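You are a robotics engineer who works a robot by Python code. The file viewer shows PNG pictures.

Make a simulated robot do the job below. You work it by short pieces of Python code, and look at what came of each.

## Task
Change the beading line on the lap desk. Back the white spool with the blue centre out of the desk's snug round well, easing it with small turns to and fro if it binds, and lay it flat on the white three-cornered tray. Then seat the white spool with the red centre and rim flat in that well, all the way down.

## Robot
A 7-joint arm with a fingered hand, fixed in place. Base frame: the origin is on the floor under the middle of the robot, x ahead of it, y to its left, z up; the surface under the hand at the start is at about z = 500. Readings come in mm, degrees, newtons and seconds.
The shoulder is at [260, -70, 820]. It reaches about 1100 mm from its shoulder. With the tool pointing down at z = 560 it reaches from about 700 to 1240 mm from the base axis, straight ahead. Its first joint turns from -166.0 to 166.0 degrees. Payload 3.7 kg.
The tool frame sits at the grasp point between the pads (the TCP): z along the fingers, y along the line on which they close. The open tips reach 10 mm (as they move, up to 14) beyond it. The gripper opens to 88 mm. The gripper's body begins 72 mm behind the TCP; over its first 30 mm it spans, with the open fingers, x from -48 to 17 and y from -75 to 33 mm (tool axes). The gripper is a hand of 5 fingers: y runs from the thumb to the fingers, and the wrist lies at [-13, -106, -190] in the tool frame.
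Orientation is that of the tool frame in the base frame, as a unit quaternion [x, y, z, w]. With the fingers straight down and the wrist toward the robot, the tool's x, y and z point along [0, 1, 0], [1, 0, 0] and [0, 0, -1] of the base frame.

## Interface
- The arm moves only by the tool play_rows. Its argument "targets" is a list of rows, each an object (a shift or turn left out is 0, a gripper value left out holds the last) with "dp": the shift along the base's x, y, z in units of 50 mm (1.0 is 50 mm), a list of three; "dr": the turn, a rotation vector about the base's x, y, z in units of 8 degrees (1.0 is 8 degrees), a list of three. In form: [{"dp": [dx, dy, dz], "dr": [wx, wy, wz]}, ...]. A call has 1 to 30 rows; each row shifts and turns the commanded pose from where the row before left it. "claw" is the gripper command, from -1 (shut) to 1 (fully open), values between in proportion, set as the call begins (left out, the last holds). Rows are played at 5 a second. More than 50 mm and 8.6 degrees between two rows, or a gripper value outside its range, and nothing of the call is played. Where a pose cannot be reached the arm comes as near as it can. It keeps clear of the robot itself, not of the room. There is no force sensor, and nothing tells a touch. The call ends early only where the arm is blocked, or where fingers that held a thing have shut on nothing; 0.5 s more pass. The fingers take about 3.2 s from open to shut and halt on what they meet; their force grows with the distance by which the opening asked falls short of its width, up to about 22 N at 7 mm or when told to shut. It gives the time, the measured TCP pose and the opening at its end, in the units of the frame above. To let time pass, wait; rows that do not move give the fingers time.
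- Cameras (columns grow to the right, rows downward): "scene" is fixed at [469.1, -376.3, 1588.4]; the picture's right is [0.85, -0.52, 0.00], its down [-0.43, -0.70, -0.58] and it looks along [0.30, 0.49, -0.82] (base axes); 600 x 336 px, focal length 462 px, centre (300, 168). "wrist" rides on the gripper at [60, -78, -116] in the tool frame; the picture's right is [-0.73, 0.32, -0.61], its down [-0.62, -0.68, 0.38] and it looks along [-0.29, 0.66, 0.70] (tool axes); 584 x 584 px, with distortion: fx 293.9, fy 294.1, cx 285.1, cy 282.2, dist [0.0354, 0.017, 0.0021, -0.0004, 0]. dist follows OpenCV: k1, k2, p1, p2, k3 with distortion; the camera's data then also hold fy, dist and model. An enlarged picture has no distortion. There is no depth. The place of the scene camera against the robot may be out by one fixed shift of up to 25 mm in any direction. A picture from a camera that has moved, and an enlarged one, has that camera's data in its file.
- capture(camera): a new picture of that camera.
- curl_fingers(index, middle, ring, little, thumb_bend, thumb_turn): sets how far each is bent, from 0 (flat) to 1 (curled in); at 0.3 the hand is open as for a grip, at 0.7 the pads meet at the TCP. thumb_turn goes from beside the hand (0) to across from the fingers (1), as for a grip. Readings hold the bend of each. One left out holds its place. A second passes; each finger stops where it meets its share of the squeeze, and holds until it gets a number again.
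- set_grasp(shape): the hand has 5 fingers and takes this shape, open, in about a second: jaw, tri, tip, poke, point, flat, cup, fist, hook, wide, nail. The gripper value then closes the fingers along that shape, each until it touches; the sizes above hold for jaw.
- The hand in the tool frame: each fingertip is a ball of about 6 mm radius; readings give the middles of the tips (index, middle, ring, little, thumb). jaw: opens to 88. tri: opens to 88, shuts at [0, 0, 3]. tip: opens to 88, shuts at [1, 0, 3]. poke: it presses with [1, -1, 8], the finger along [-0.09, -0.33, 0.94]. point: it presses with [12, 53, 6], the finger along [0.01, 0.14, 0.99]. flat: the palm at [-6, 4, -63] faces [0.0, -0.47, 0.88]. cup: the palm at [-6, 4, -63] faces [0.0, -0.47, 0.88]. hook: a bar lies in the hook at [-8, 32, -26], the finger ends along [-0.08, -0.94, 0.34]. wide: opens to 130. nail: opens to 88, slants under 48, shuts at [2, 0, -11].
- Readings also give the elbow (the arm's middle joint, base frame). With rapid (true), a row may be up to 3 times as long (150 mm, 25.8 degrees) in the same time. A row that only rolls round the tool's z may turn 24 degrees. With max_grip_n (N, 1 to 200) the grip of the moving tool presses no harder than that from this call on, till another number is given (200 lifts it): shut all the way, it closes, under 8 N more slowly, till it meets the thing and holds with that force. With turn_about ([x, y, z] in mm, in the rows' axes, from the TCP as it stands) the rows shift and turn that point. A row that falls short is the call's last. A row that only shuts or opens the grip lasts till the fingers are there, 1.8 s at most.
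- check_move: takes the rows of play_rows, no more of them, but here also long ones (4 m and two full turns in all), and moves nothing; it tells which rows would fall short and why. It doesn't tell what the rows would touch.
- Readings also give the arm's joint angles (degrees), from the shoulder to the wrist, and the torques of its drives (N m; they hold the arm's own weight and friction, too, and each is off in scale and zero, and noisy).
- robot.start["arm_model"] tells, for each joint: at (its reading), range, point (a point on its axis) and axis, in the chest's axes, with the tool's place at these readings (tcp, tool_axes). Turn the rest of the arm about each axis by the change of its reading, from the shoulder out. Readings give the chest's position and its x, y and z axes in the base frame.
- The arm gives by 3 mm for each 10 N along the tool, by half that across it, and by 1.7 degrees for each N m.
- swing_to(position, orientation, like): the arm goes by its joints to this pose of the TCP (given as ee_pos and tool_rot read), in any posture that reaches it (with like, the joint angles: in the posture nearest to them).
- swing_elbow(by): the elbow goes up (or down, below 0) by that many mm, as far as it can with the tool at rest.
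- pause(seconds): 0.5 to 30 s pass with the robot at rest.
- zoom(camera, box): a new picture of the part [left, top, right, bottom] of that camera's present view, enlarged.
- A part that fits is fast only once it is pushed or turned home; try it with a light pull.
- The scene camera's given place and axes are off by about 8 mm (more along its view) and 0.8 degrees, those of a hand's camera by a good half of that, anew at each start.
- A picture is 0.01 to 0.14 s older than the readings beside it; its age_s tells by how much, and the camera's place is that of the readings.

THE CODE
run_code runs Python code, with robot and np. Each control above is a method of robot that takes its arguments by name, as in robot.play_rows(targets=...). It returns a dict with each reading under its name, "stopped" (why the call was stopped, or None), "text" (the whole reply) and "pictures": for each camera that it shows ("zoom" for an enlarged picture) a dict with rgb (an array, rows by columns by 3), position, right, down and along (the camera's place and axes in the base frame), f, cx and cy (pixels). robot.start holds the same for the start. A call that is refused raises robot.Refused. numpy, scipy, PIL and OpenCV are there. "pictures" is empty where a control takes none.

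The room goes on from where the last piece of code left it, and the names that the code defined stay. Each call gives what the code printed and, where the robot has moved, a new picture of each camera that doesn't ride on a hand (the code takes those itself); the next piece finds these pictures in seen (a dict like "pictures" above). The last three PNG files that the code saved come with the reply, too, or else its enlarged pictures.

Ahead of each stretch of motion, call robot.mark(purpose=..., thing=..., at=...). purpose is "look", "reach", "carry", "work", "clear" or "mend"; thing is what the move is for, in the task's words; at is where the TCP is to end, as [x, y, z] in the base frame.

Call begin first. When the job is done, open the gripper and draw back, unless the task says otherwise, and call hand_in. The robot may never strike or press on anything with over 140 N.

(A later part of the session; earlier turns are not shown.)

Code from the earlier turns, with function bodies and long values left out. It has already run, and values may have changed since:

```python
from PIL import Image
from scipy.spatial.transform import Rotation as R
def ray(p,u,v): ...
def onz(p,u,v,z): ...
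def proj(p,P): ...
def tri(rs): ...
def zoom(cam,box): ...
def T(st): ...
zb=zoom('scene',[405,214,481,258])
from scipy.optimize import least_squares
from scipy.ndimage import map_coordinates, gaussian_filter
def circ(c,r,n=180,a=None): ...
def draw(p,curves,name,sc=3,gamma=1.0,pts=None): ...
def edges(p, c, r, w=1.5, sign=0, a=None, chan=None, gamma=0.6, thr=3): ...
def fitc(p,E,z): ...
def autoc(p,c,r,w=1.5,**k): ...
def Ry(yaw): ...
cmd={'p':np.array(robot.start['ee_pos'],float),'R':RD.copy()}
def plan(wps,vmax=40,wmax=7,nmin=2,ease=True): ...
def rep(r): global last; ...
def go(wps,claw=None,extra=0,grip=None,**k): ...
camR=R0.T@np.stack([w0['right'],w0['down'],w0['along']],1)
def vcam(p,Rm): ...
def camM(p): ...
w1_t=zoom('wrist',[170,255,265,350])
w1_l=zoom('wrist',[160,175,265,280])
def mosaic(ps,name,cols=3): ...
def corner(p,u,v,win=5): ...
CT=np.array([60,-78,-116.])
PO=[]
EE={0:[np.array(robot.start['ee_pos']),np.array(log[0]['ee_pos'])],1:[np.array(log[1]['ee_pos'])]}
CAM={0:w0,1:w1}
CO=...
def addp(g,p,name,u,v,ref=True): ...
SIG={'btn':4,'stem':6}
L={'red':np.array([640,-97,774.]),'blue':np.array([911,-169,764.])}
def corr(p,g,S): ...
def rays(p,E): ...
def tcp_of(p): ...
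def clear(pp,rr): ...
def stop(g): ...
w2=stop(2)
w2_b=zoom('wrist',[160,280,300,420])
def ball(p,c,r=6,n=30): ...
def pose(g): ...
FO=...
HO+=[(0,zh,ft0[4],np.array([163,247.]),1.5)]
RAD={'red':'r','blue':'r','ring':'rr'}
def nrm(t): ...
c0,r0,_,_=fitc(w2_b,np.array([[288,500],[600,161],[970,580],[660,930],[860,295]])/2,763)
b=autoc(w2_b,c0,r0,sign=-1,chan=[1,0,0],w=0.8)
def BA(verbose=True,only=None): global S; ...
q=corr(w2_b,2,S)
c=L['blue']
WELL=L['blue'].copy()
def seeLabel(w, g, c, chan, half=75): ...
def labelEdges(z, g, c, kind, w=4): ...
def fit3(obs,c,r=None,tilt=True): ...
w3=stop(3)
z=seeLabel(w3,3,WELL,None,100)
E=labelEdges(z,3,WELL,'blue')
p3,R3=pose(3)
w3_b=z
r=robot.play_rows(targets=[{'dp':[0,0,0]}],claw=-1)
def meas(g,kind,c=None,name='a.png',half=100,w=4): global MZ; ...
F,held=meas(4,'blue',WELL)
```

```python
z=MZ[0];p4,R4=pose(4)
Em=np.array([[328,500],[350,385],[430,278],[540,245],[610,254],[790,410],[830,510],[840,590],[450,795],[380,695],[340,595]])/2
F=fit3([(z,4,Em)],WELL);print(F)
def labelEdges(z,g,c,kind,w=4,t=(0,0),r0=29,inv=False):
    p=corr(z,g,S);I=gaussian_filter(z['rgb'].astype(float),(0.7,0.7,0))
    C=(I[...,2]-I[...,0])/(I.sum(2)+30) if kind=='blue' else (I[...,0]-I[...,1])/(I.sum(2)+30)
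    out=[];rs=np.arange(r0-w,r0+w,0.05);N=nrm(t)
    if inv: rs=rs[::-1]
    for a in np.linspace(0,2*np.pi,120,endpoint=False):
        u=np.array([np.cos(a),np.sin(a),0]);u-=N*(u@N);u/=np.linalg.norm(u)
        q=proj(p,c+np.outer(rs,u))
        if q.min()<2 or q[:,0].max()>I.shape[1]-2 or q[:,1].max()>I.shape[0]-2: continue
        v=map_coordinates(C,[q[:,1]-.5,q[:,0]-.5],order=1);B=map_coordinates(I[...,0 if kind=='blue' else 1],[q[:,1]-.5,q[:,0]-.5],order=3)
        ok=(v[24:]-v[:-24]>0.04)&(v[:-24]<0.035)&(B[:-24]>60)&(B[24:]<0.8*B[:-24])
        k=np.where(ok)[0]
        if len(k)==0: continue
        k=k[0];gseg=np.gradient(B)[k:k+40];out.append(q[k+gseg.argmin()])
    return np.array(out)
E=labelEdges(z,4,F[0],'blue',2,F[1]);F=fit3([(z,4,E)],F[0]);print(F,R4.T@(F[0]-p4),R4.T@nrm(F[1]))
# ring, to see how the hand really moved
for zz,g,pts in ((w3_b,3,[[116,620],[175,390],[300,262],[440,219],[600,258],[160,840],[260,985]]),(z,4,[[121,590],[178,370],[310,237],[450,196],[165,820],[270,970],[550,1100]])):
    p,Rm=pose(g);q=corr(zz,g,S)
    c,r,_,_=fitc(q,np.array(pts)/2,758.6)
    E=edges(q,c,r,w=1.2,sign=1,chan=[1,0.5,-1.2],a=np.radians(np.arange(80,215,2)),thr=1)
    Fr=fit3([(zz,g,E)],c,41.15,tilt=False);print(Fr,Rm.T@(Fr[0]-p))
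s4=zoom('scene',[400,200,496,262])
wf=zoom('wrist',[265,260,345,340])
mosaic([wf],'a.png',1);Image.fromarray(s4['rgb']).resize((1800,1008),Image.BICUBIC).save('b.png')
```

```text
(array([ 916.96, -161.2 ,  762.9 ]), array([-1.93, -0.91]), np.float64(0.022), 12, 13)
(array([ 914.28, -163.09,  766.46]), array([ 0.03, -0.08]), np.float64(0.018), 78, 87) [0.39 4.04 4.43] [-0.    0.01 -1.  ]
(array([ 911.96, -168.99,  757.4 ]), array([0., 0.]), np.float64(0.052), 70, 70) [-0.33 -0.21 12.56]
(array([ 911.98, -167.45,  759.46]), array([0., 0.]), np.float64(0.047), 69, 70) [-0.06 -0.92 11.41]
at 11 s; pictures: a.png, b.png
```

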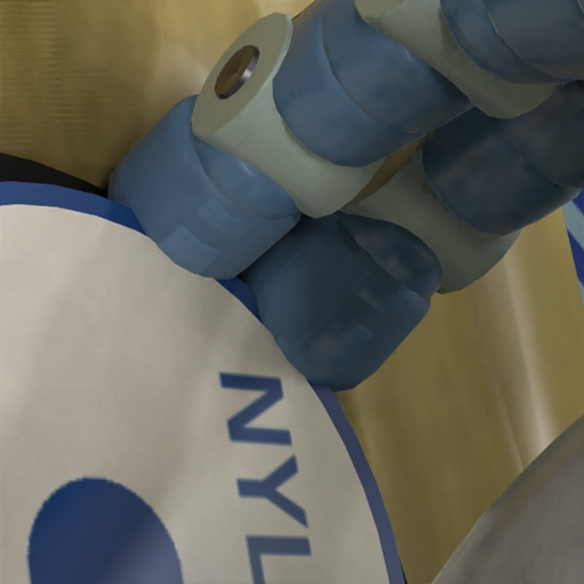

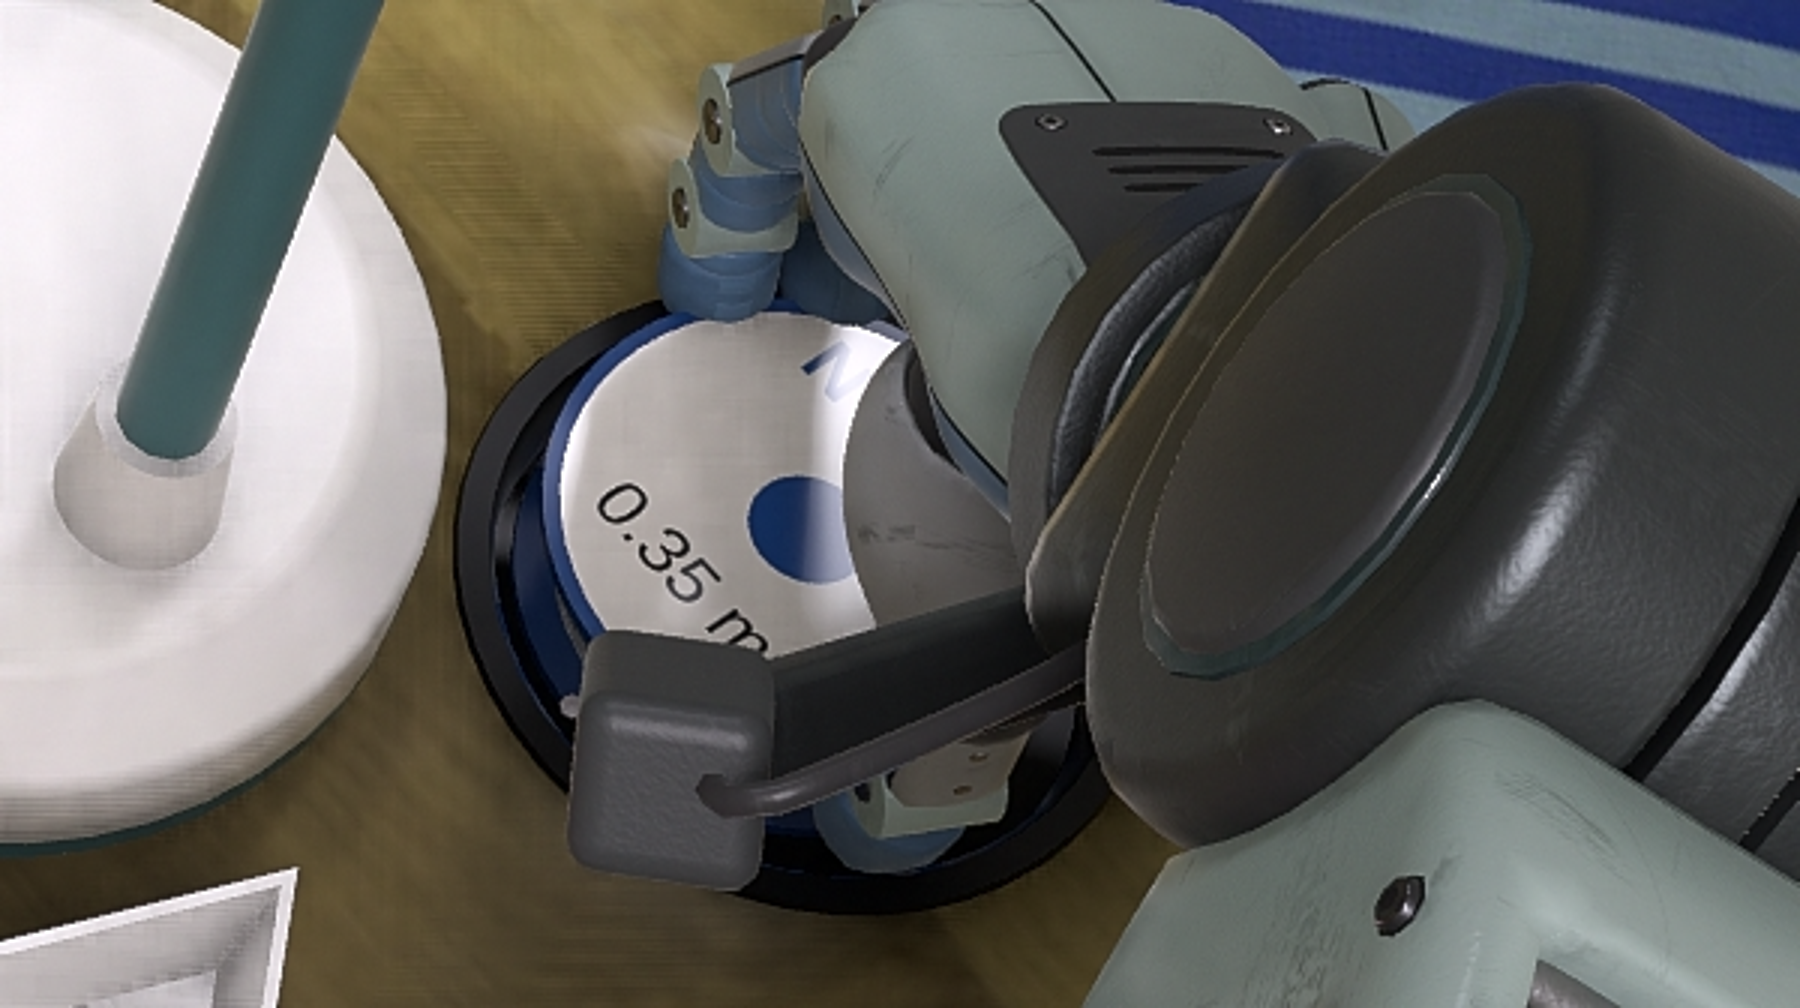

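```python
held=np.array([0.39,4.04,4.43])
robot.mark(purpose='work',thing='white spool with the blue centre',at=[910,-170,775])
ydir=cmd['R'][:,1]
go([(cmd['p']+[0,0,8]-3*ydir,57)],vmax=3)
def meas(g,kind,c=None,name='a.png',half=100,w=3):
    global MZ
    wv=stop(g);p,Rm=pose(g)
    if c is None:c=p+Rm@held
    z=seeLabel(wv,g,c,None,half);E=labelEdges(z,g,c,kind,w);F=fit3([(z,g,E)],c)
    E=labelEdges(z,g,F[0],kind,2,F[1]);F=fit3([(z,g,E)],F[0])
    print('tcp',p,'top',F);print('  in tool',Rm.T@(F[0]-p),'base offs',F[0]-p)
    draw(corr(z,g,S),[],name,sc=2,gamma=0.6,pts=E);MZ=(z,g,E)
    return F,Rm.T@(F[0]-p)
def ring(z,g,a=(80,215),w=3):
    p,Rm=pose(g);q=corr(z,g,S);c=np.r_[WELL[:2],758]
    for ww in (w,1.0):
        E=edges(q,c,41.15,w=ww,sign=1,chan=[1,0.5,-1.2],a=np.radians(np.arange(a[0],a[1],2)),thr=1)
        Fr=fit3([(z,g,E)],c,41.15,tilt=False);c=Fr[0]
    print('ring',Fr,'in tool',Rm.T@(c-p));return c
F,h=meas(5,'blue');c=ring(*MZ[:2]);print('spool - ring',F[0]-c)
```

```text
t 12.6 stopped None p [ 907.5 -170.6  773.6] err [-0.87 -1.98 -0.6 ] roterr [-0.22  0.07  0.01] w 48.6
   tips [[8.1, 35.5, 3.6], [-6.7, 33.9, 3.3], [-20.9, -4.2, -55.1], [-31.1, -5.6, -59.9], [-0.4, -32.8, 3.1]] bend [0.44, 0.45, 1.0, 1.0, 0.53, 0.99]
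   q [-115.6, -70.3, -91.2, 96.9, -52.2, 53.9, -31.8] tau [-0.49, 25.54, 11.69, -4.96, 0.19, -0.5, -0.13] elbow [487.9, -448.1, 974.8]
tcp [ 908.45 -170.22  775.37] top (array([ 909.68, -166.81,  770.86]), array([0.3 , 0.38]), np.float64(0.016), 76, 84)
  in tool [0.81 3.54 4.51] base offs [ 1.23  3.4  -4.52]
ring (array([ 911.37, -168.18,  758.96]), array([0., 0.]), np.float64(0.054), 69, 70) in tool [-1.37  3.34 16.4 ]
spool - ring [-1.68  1.37 11.9 ]
at 13 s; pictures: scene, w.png, a.png
```

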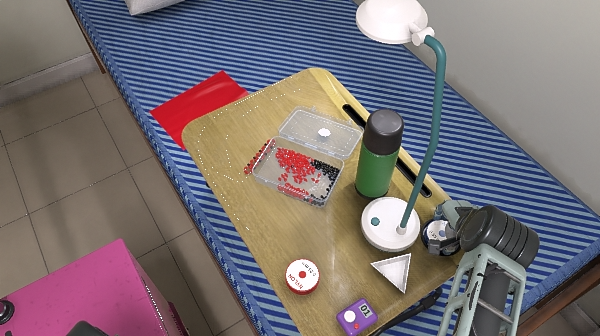

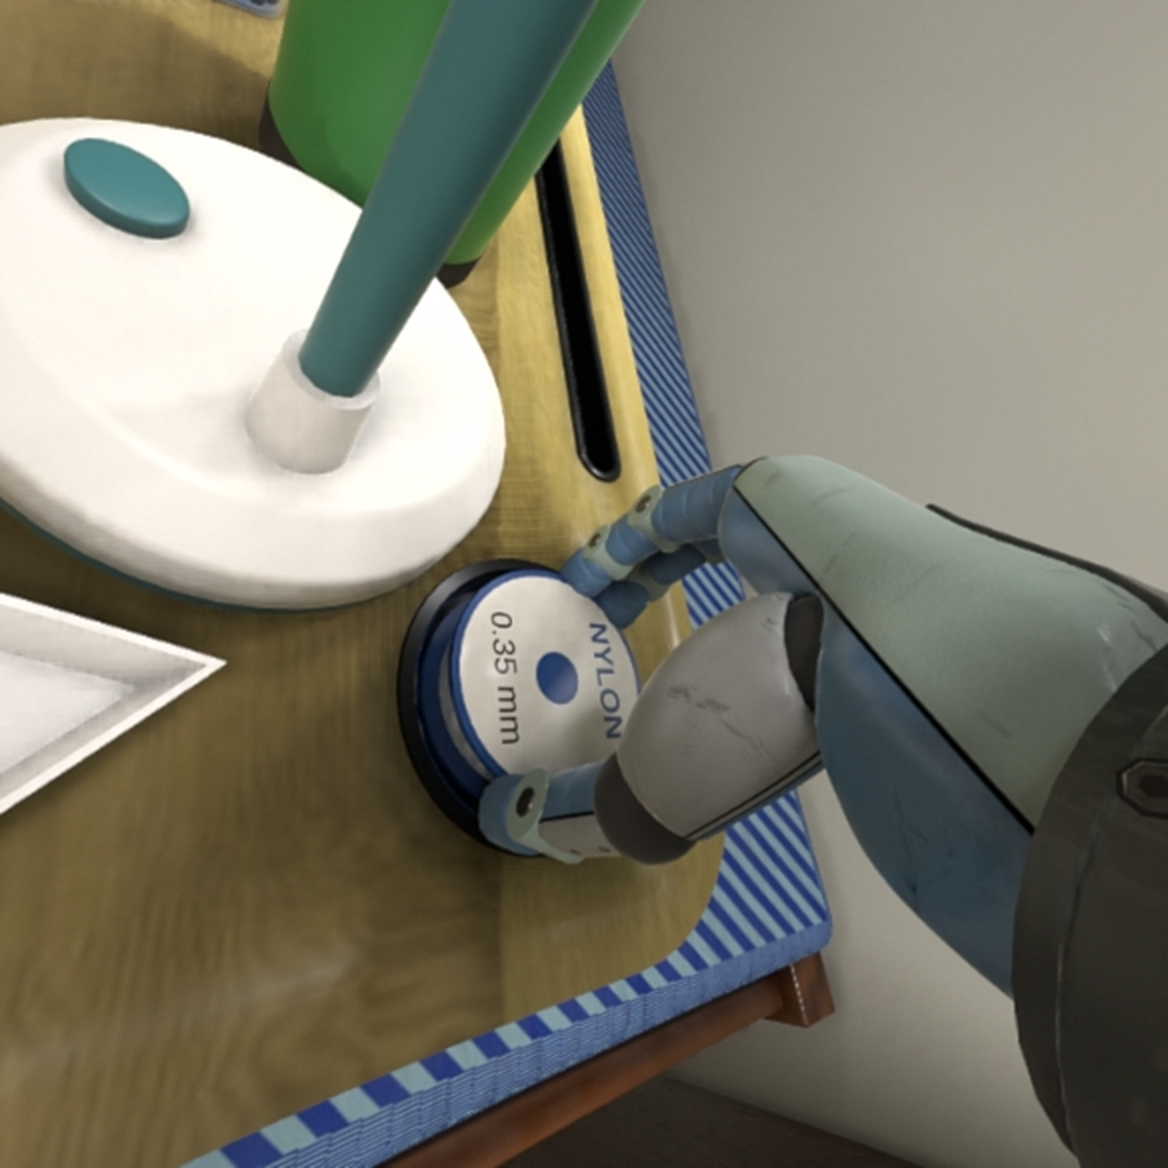

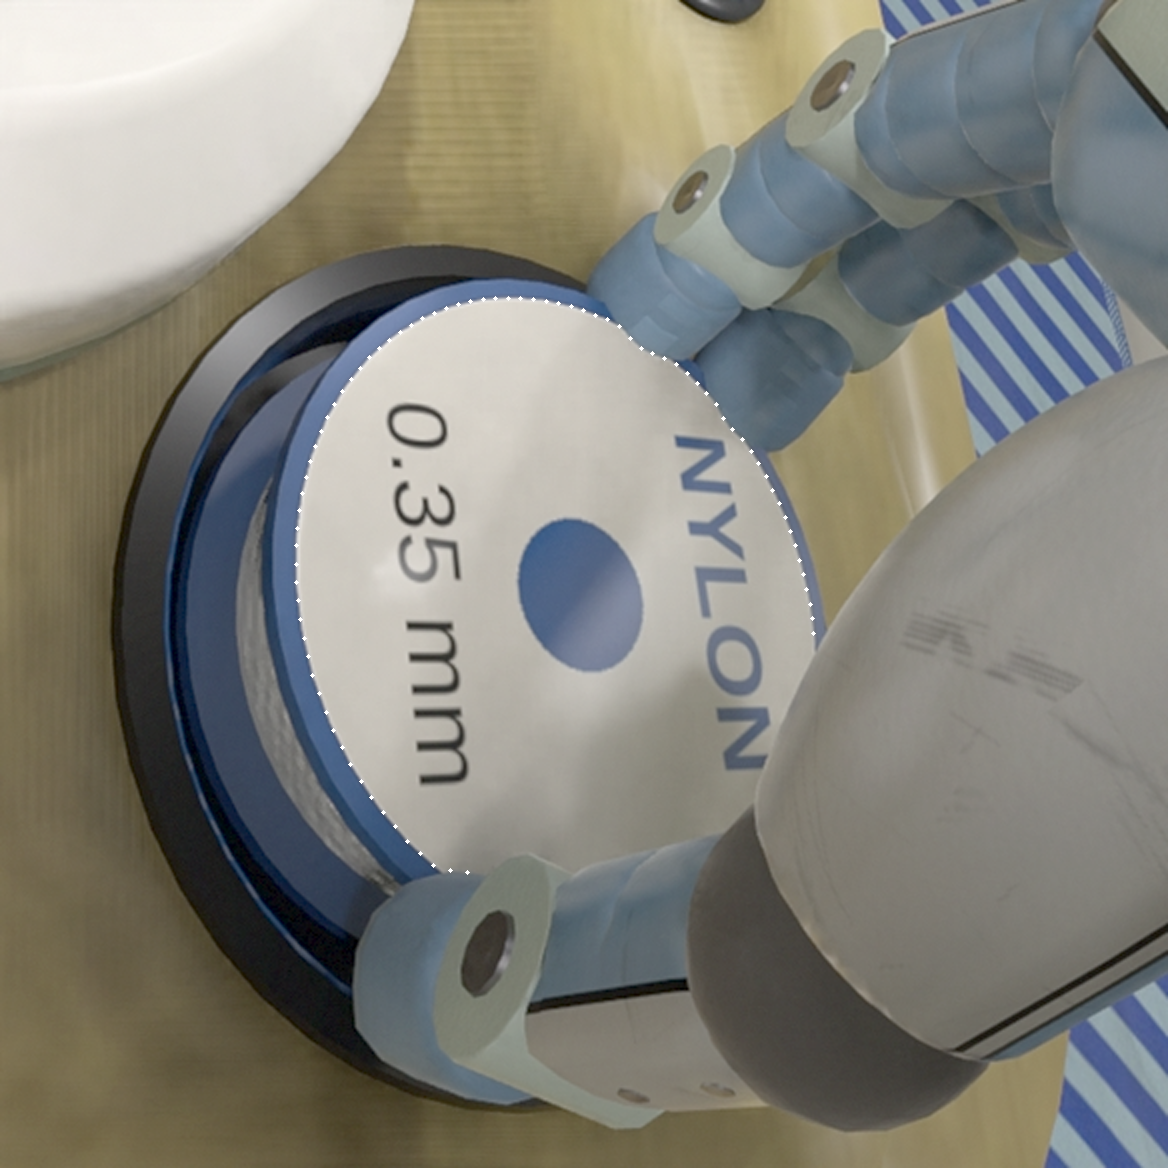

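```python
held=h
q2=corr(w2,2,S);q1=corr(w1_l,1,S);q1t=corr(w1_t,1,S)
ZD=758.4
P=np.array([onz(q1,u-584,v-584,ZD) for u,v in ((611,860),(640,940),(700,1015),(780,1075),(860,1108),(930,1117),(1000,1105))]+[onz(q2,u/2,v/2,ZD) for u,v in ((5,545),(80,590),(160,614),(240,620),(300,613))])
s=least_squares(lambda x:np.linalg.norm(P[:,:2]-x[:2],axis=1)-x[2],[832,-98,58]);print(s.x,s.fun)
LB=np.r_[s.x[:2],ZD];LR=s.x[2]
TR=(L['t1']+L['t2']+L['t3'])/3;print('tray',TR,np.linalg.norm((TR-LB)[:2])-LR,'well',np.linalg.norm((WELL-LB)[:2])-LR)
s5=zoom('scene',[340,192,460,300]);q=corr(s5,'S',S)
cur=[circ(LB,LR,90),circ(LB+[0,0,18],LR,90),circ(TR,31,60),circ(TR+[0,0,17.7],31,60),np.array([L['t1'],L['t2'],L['t3'],TR]),np.array([np.r_[L['stem'][:2],z] for z in range(790,1000,10)])]
draw(q,cur,'a.png',3);draw(q1,cur,'b.png',2);draw(q2,cur,'c.png',2)
```

```text
[838.54 -96.87  54.51] [ 0.64  0.07 -0.9  -1.09 -0.65  0.03  1.37  1.37  0.69 -0.24 -0.87 -0.43]
tray [ 788.4  -175.07  768.85] 38.38218897400556 well 47.16119085935178
at 13 s; pictures: a.png, b.png, c.png
```

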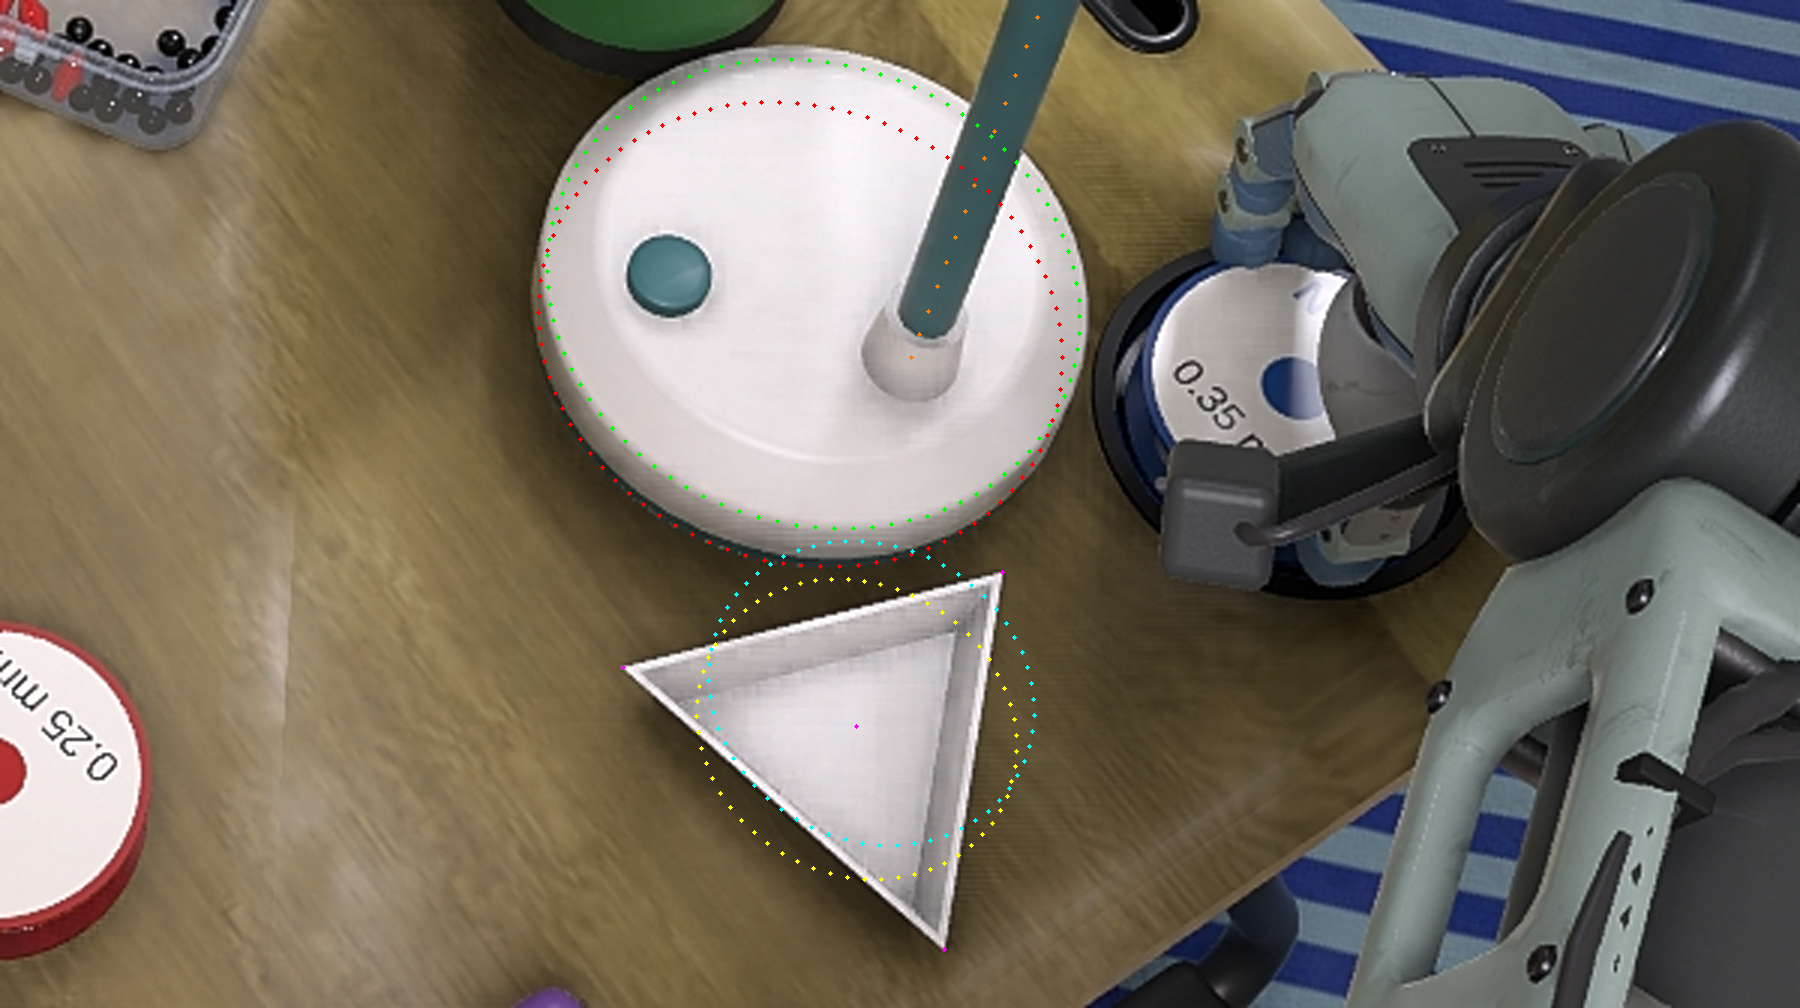

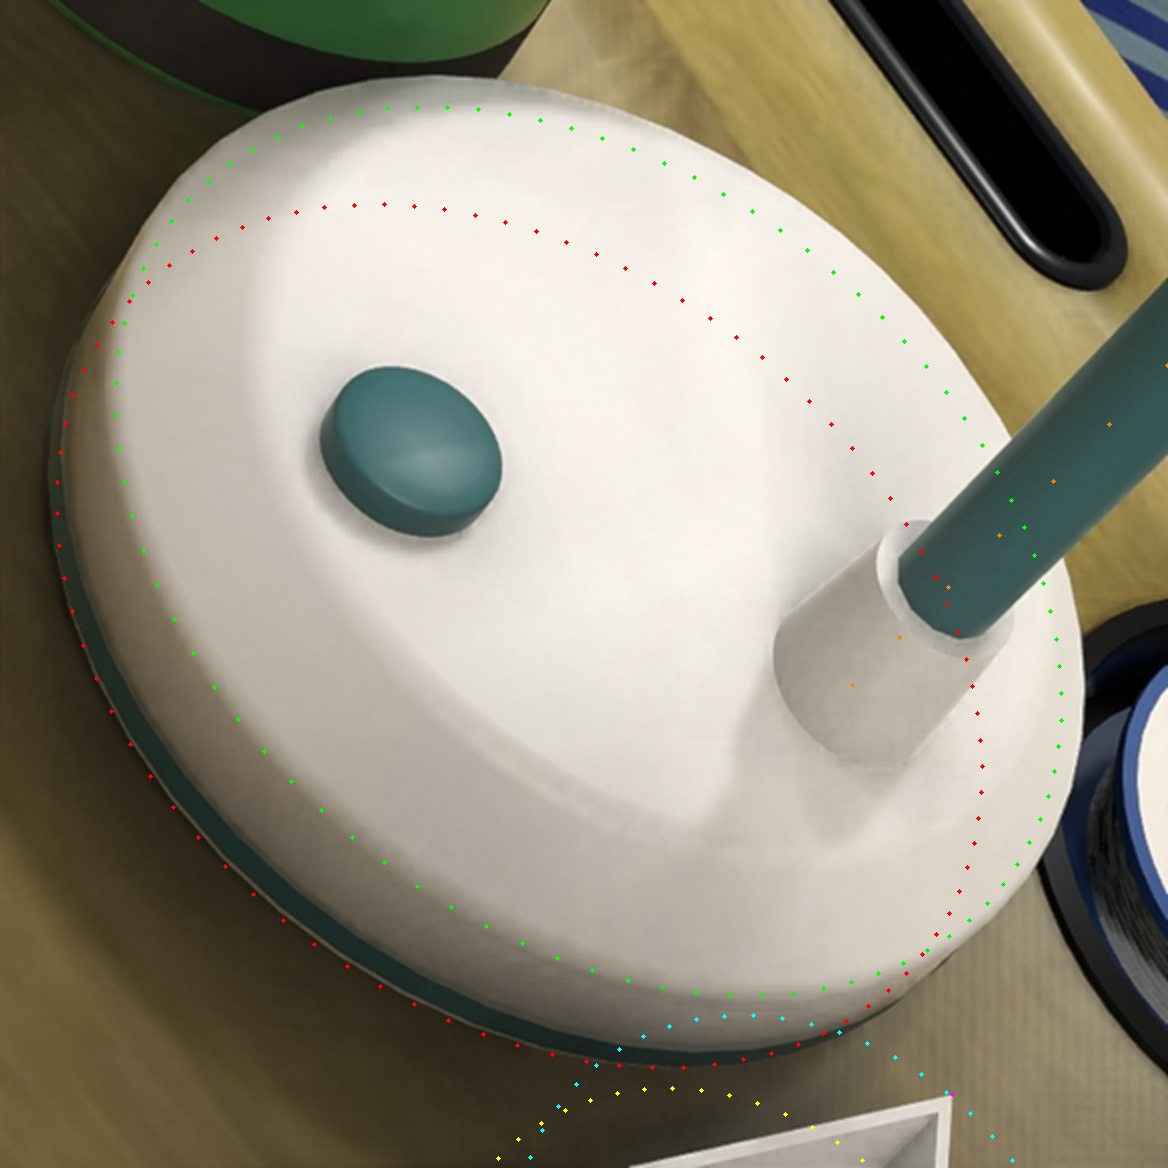

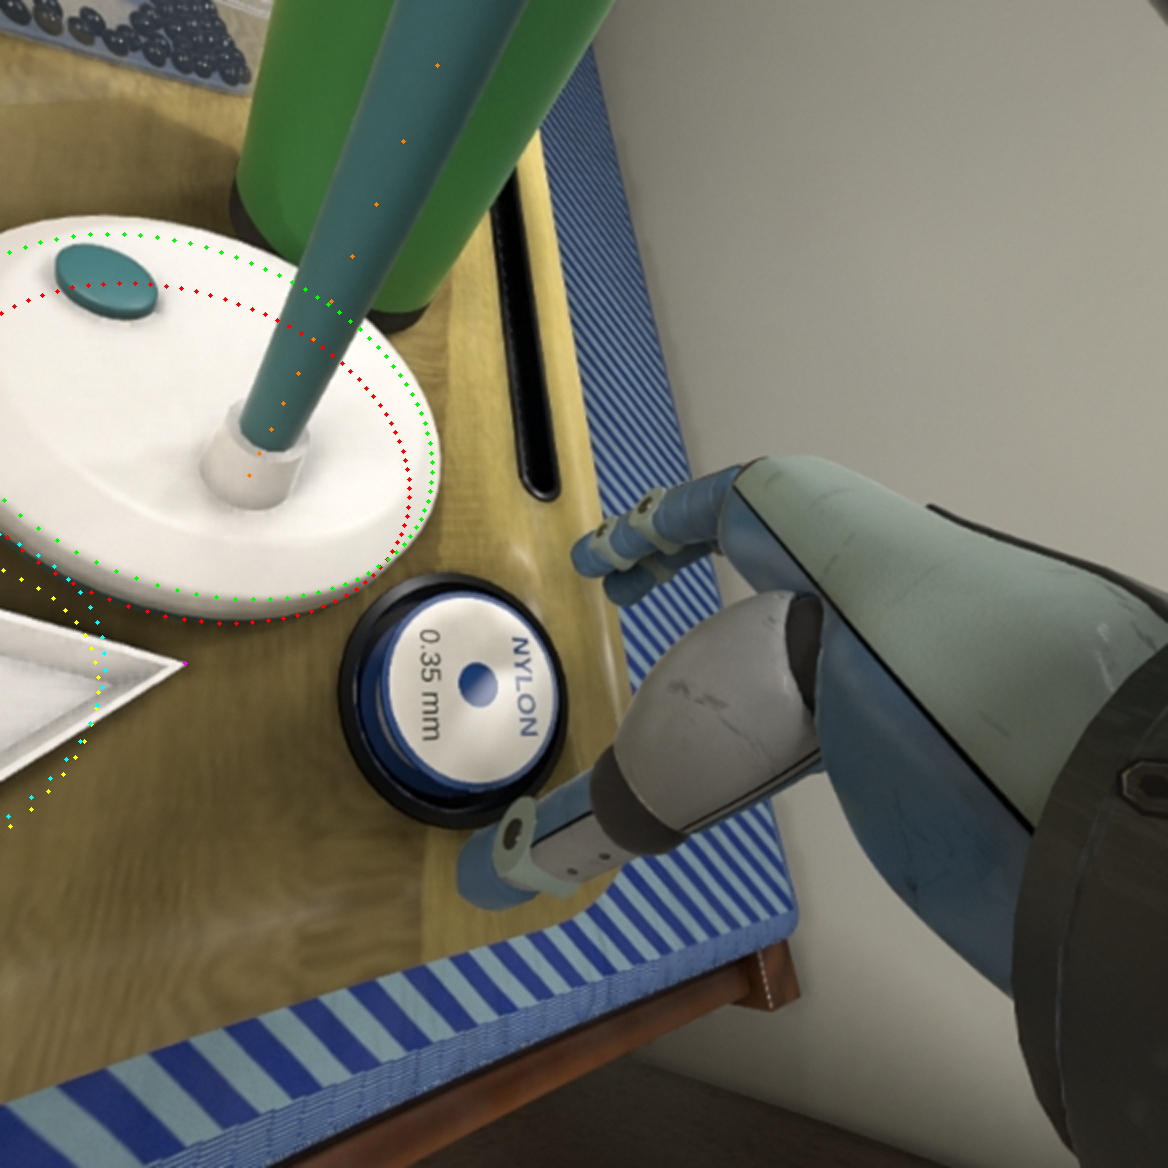

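```python
robot.mark(purpose='work',thing='white spool with the blue centre',at=[910,-171,788])
go([(cmd['p']+[1.2,-1,13],57)],vmax=6)
F,h=meas(6,'blue')
if np.linalg.norm(h-held)<1.0 and np.linalg.norm(F[1])<3:
    held=h
    tgt=TR+[0,0,17.7]-Ry(0)@held
    wps=[((906,-178,802),54),((852,-207,812),29),(tgt+[-0.6,0.8,10],0)]
    rows,pp,rr=plan(wps,vmax=22,wmax=7);print(clear(pp,rr));print(pp,np.linalg.norm(pp[:,:2]-[838.7,-95],axis=1)-57-31)
    robot.mark(purpose='carry',thing='white spool with the blue centre',at=tgt.round(1).tolist())
    go(wps,vmax=22,wmax=7)
    F,h=meas(7,'blue')
```

```text
t 13.8 stopped None p [ 910.2 -169.9  785.6] err [ 0.63 -0.28 -1.6 ] roterr [-0.14 -0.08  0.01] w 48.6
   tips [[8.1, 35.5, 3.6], [-6.7, 33.9, 3.3], [-20.9, -4.2, -55.1], [-31.1, -5.6, -59.9], [-0.4, -32.8, 3.1]] bend [0.44, 0.45, 1.0, 1.0, 0.53, 0.99]
   q [-115.8, -69.6, -90.4, 96.0, -51.3, 54.9, -31.9] tau [-1.07, 24.91, 11.67, -4.88, 0.22, -0.49, -0.09] elbow [484.3, -444.0, 982.6]
tcp [ 911.21 -169.74  787.39] top (array([ 912.43, -166.35,  782.91]), array([0.32, 0.37]), np.float64(0.019), 76, 84)
  in tool [0.82 3.51 4.47] base offs [ 1.21  3.39 -4.48]
[(57, 49), (58, 50), (59, 54), (58, 60), (56, 67), (53, 73), (48, 79), (42, 83), (34, 88), (28, 94), (24, 99), (23, 101)]
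[[ 909.57 -169.62  787.2 ]
 [ 908.56 -172.54  792.77]
 [ 904.82 -179.79  804.44]
 [ 893.8  -190.62  813.66]
 [ 877.97 -200.02  815.58]
 [ 859.86 -205.99  813.4 ]
 [ 841.9  -206.64  810.21]
 [ 825.05 -201.92  807.36]
 [ 809.02 -193.29  804.8 ]
 [ 795.54 -183.8   802.72]
 [ 787.35 -177.49  801.48]
 [ 784.29 -175.09  801.02]] [14.91 16.37 19.52 22.36 24.12 24.98 23.68 19.79 14.67 10.73  9.17  8.83]
t 16.2 stopped None p [ 784.3 -174.8  800.4] err [ 0.01  0.29 -0.62] roterr [-0.08 -0.08  0.16] w 48.6
   tips [[8.1, 35.5, 3.6], [-6.7, 33.9, 3.3], [-20.9, -4.2, -55.1], [-31.1, -5.6, -59.9], [0.4, -33.0, 2.9]] bend [0.44, 0.45, 1.0, 1.0, 0.53, 0.99]
   q [-106.9, -22.2, -112.5, 127.5, -64.0, 13.3, 45.1] tau [0.24, 11.7, 5.02, -10.53, -0.09, -0.51, -0.18] elbow [354.4, -241.6, 1247.4]
tcp [ 784.44 -175.3   801.23] top (array([ 787.91, -174.44,  796.78]), array([ 0.23, -0.  ]), np.float64(0.025), 77, 85)
  in tool [0.85 3.47 4.45] base offs [ 3.47  0.86 -4.45]
at 16 s; pictures: scene, w.png, a.png
```

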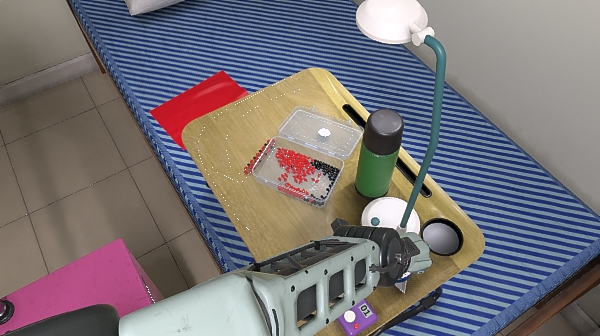

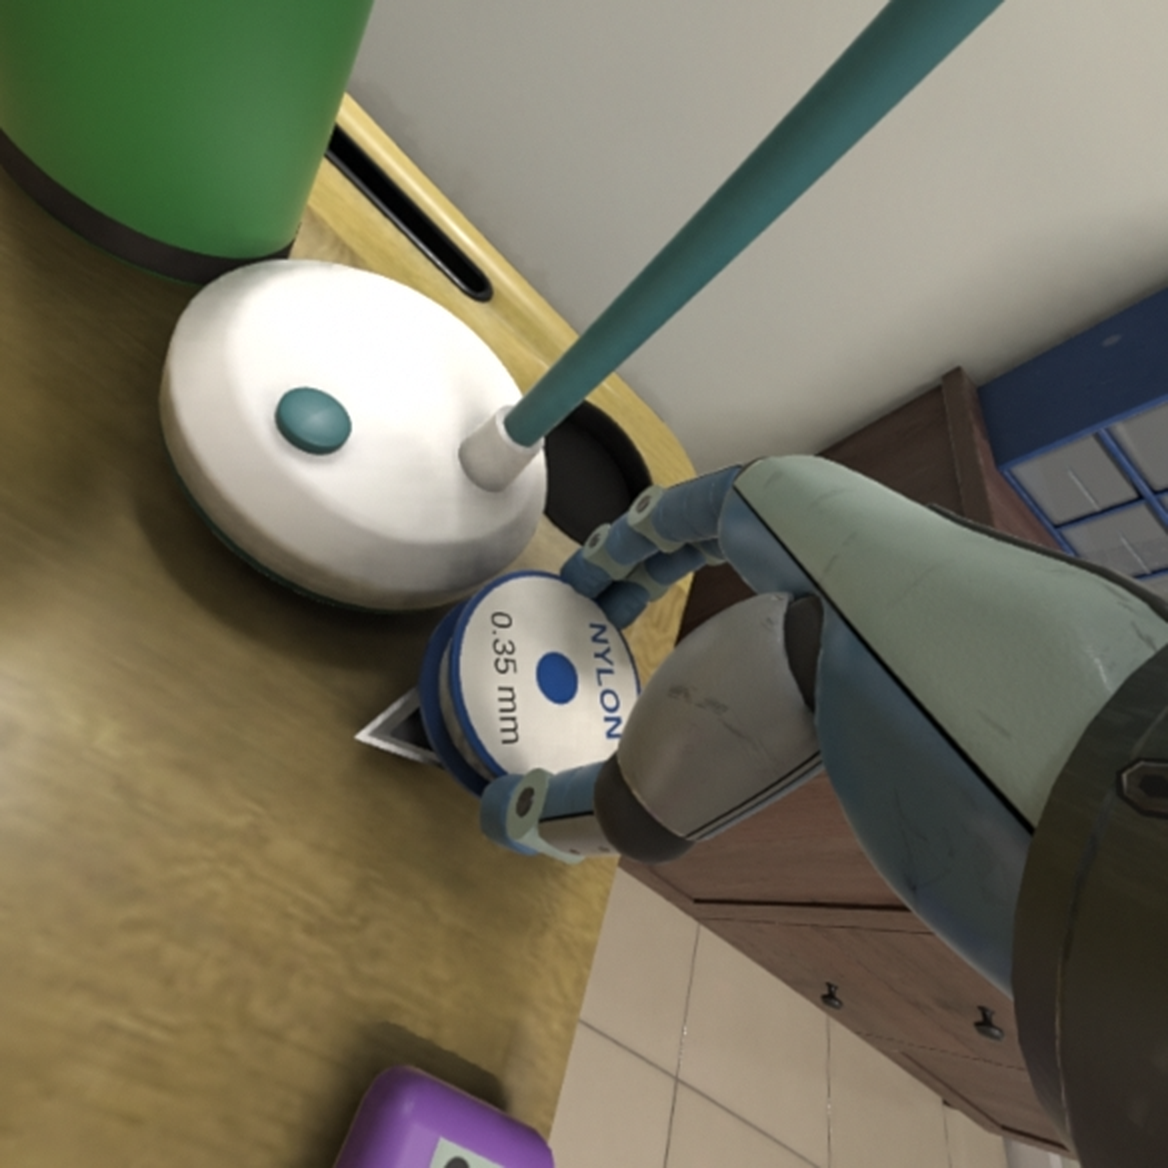

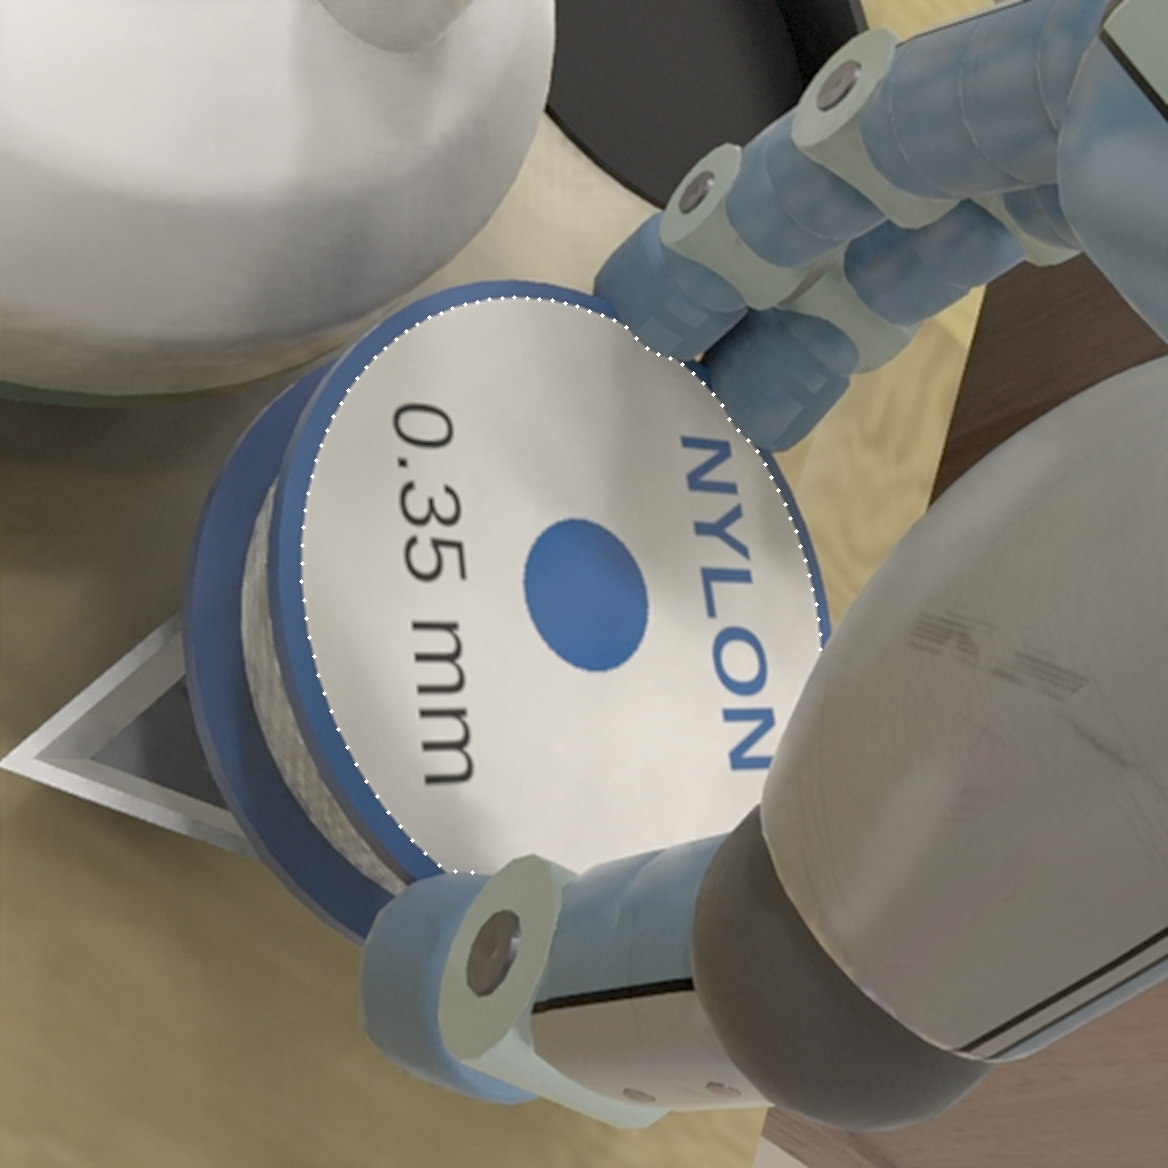

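```python
held=h
w7_t=zoom('wrist',[150,325,240,415])
q=proj(w7_t,onz(CAM[7],177.6,369,769))[0];addp(7,w7_t,'t1',*q);print(q,PO[-1][3])
print('t1 from here',onz(corr(w7_t,7,S),*PO[-1][3],768.85),L['t1'])
BA(only=['t1','t2','t3','red','blue','W',('n',7)])
TR=(L['t1']+L['t2']+L['t3'])/3;print(TR)
F=fit3([MZ],F[0]);print(F)
se=zoom('scene',[405,214,481,258])
c=L['blue']
draw(corr(se,'S',S),[circ(c-[0,0,5.6],37,60),circ(c-[0,0,17.8],36,60)],'a.png',3,gamma=0.6)
```

```text
[179.19 285.66] [179.19 285.66]
t1 from here [ 756.46 -143.16  768.85] [ 757.52 -140.93  768.82]
cost 22.16050468747876 487
W [ 3.75  0.07 -3.09  0.08 -0.07  0.25] +- [0.69 0.76 0.98 0.18 0.13 0.12]
('n', 7) [ 0.13  0.48 -0.4   0.03 -0.02  0.01] +- [0.48 0.51 0.55 0.12 0.11 0.12]
red [638.41 -94.68 776.45] +- [0.82 0.64 1.2 ]
blue [ 911.09 -167.82  765.27] +- [0.9  0.61 1.11]
t2 [ 832.88 -165.51  769.41] +- [0.87 0.61 1.17]
t3 [ 773.76 -219.14  769.16] +- [1.41 0.68 2.1 ]
t1 [ 755.24 -141.59  772.34] +- [0.96 0.57 1.87]
[ 787.29 -175.41  770.3 ]
(array([ 787.83, -173.63,  796.79]), array([ 0.23, -0.  ]), np.float64(0.025), 77, 85)
at 16 s; pictures: a.png
```

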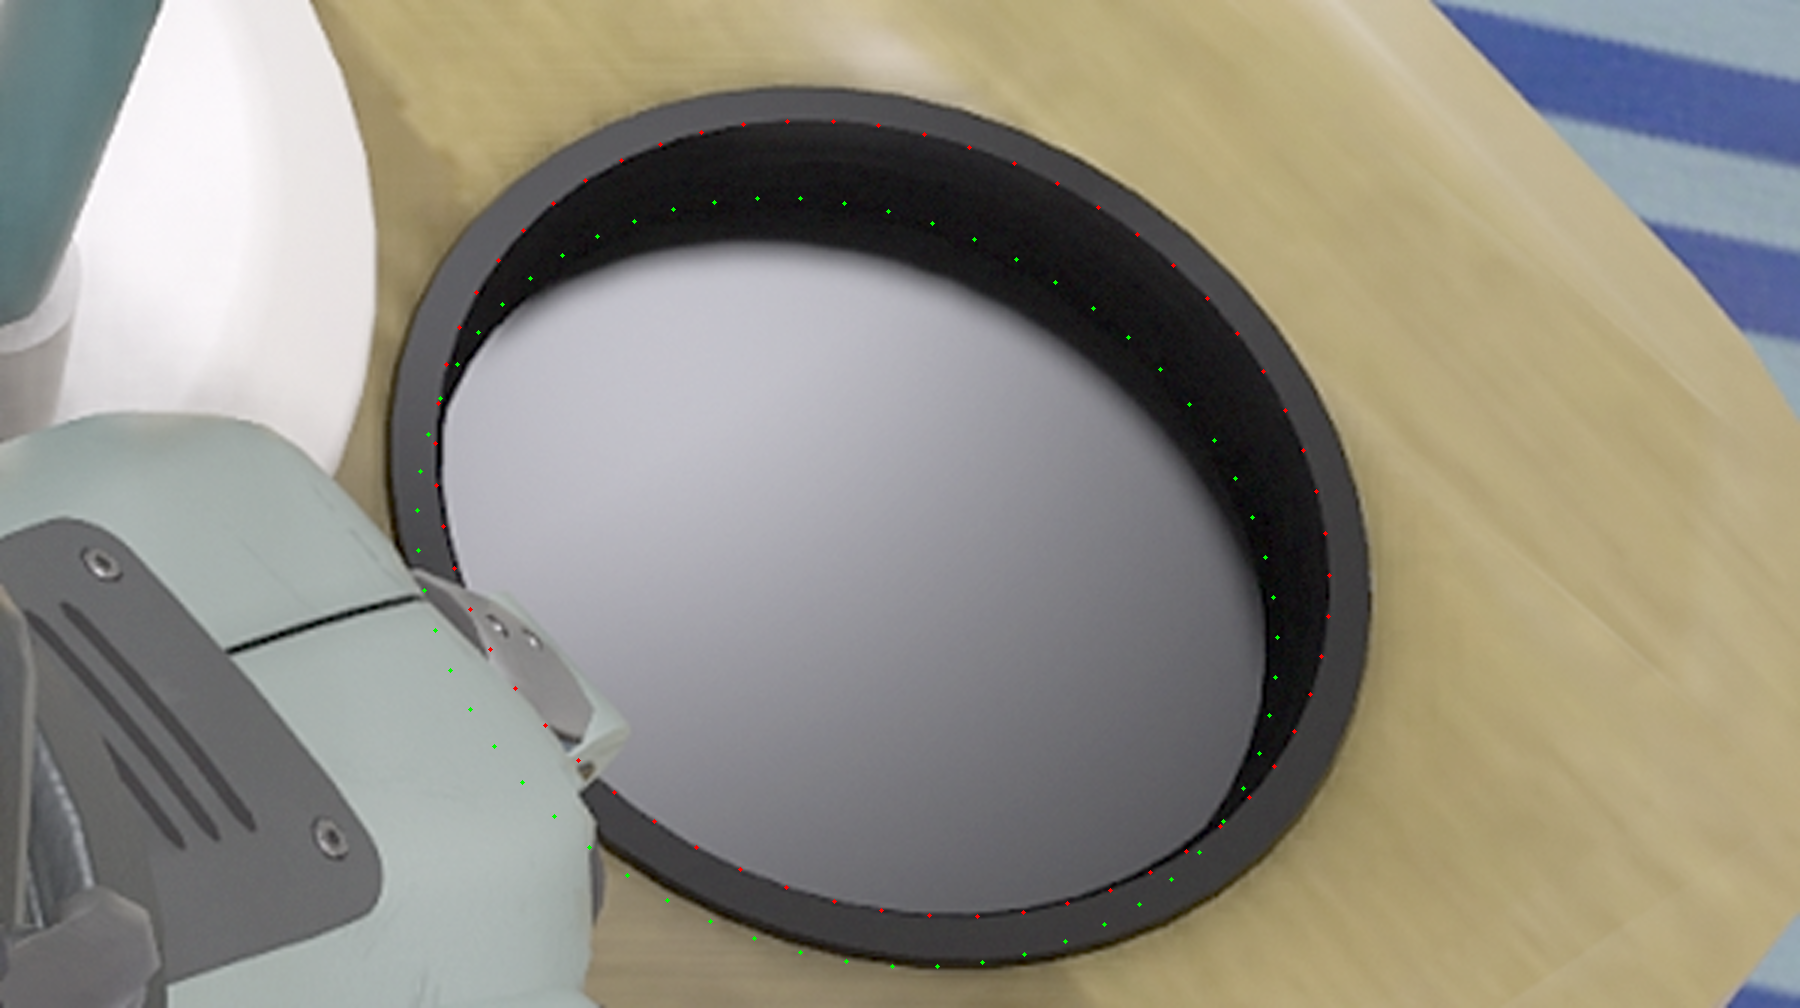

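```python
w7_w=zoom('wrist',[250,190,345,285])
cur=[circ(c-[0,0,5.6],37,60),circ(c-[0,0,17.8],36,60),circ(c-[0,0,25],36,60)]
draw(corr(w7_w,7,S),cur,'a.png',2,gamma=0.5)
draw(corr(w2_b,2,S),cur,'b.png',2,gamma=0.5)
draw(corr(w7_t,7,S),[np.linspace(np.r_[757.1,-141.1,769.2],L['t2'],30),np.linspace(np.r_[757.1,-141.1,769.2],L['t3'],30)],'c.png',2,gamma=0.7,pts=[PO[-1][3]])
```

```text
at 16 s; pictures: a.png, b.png, c.png
```

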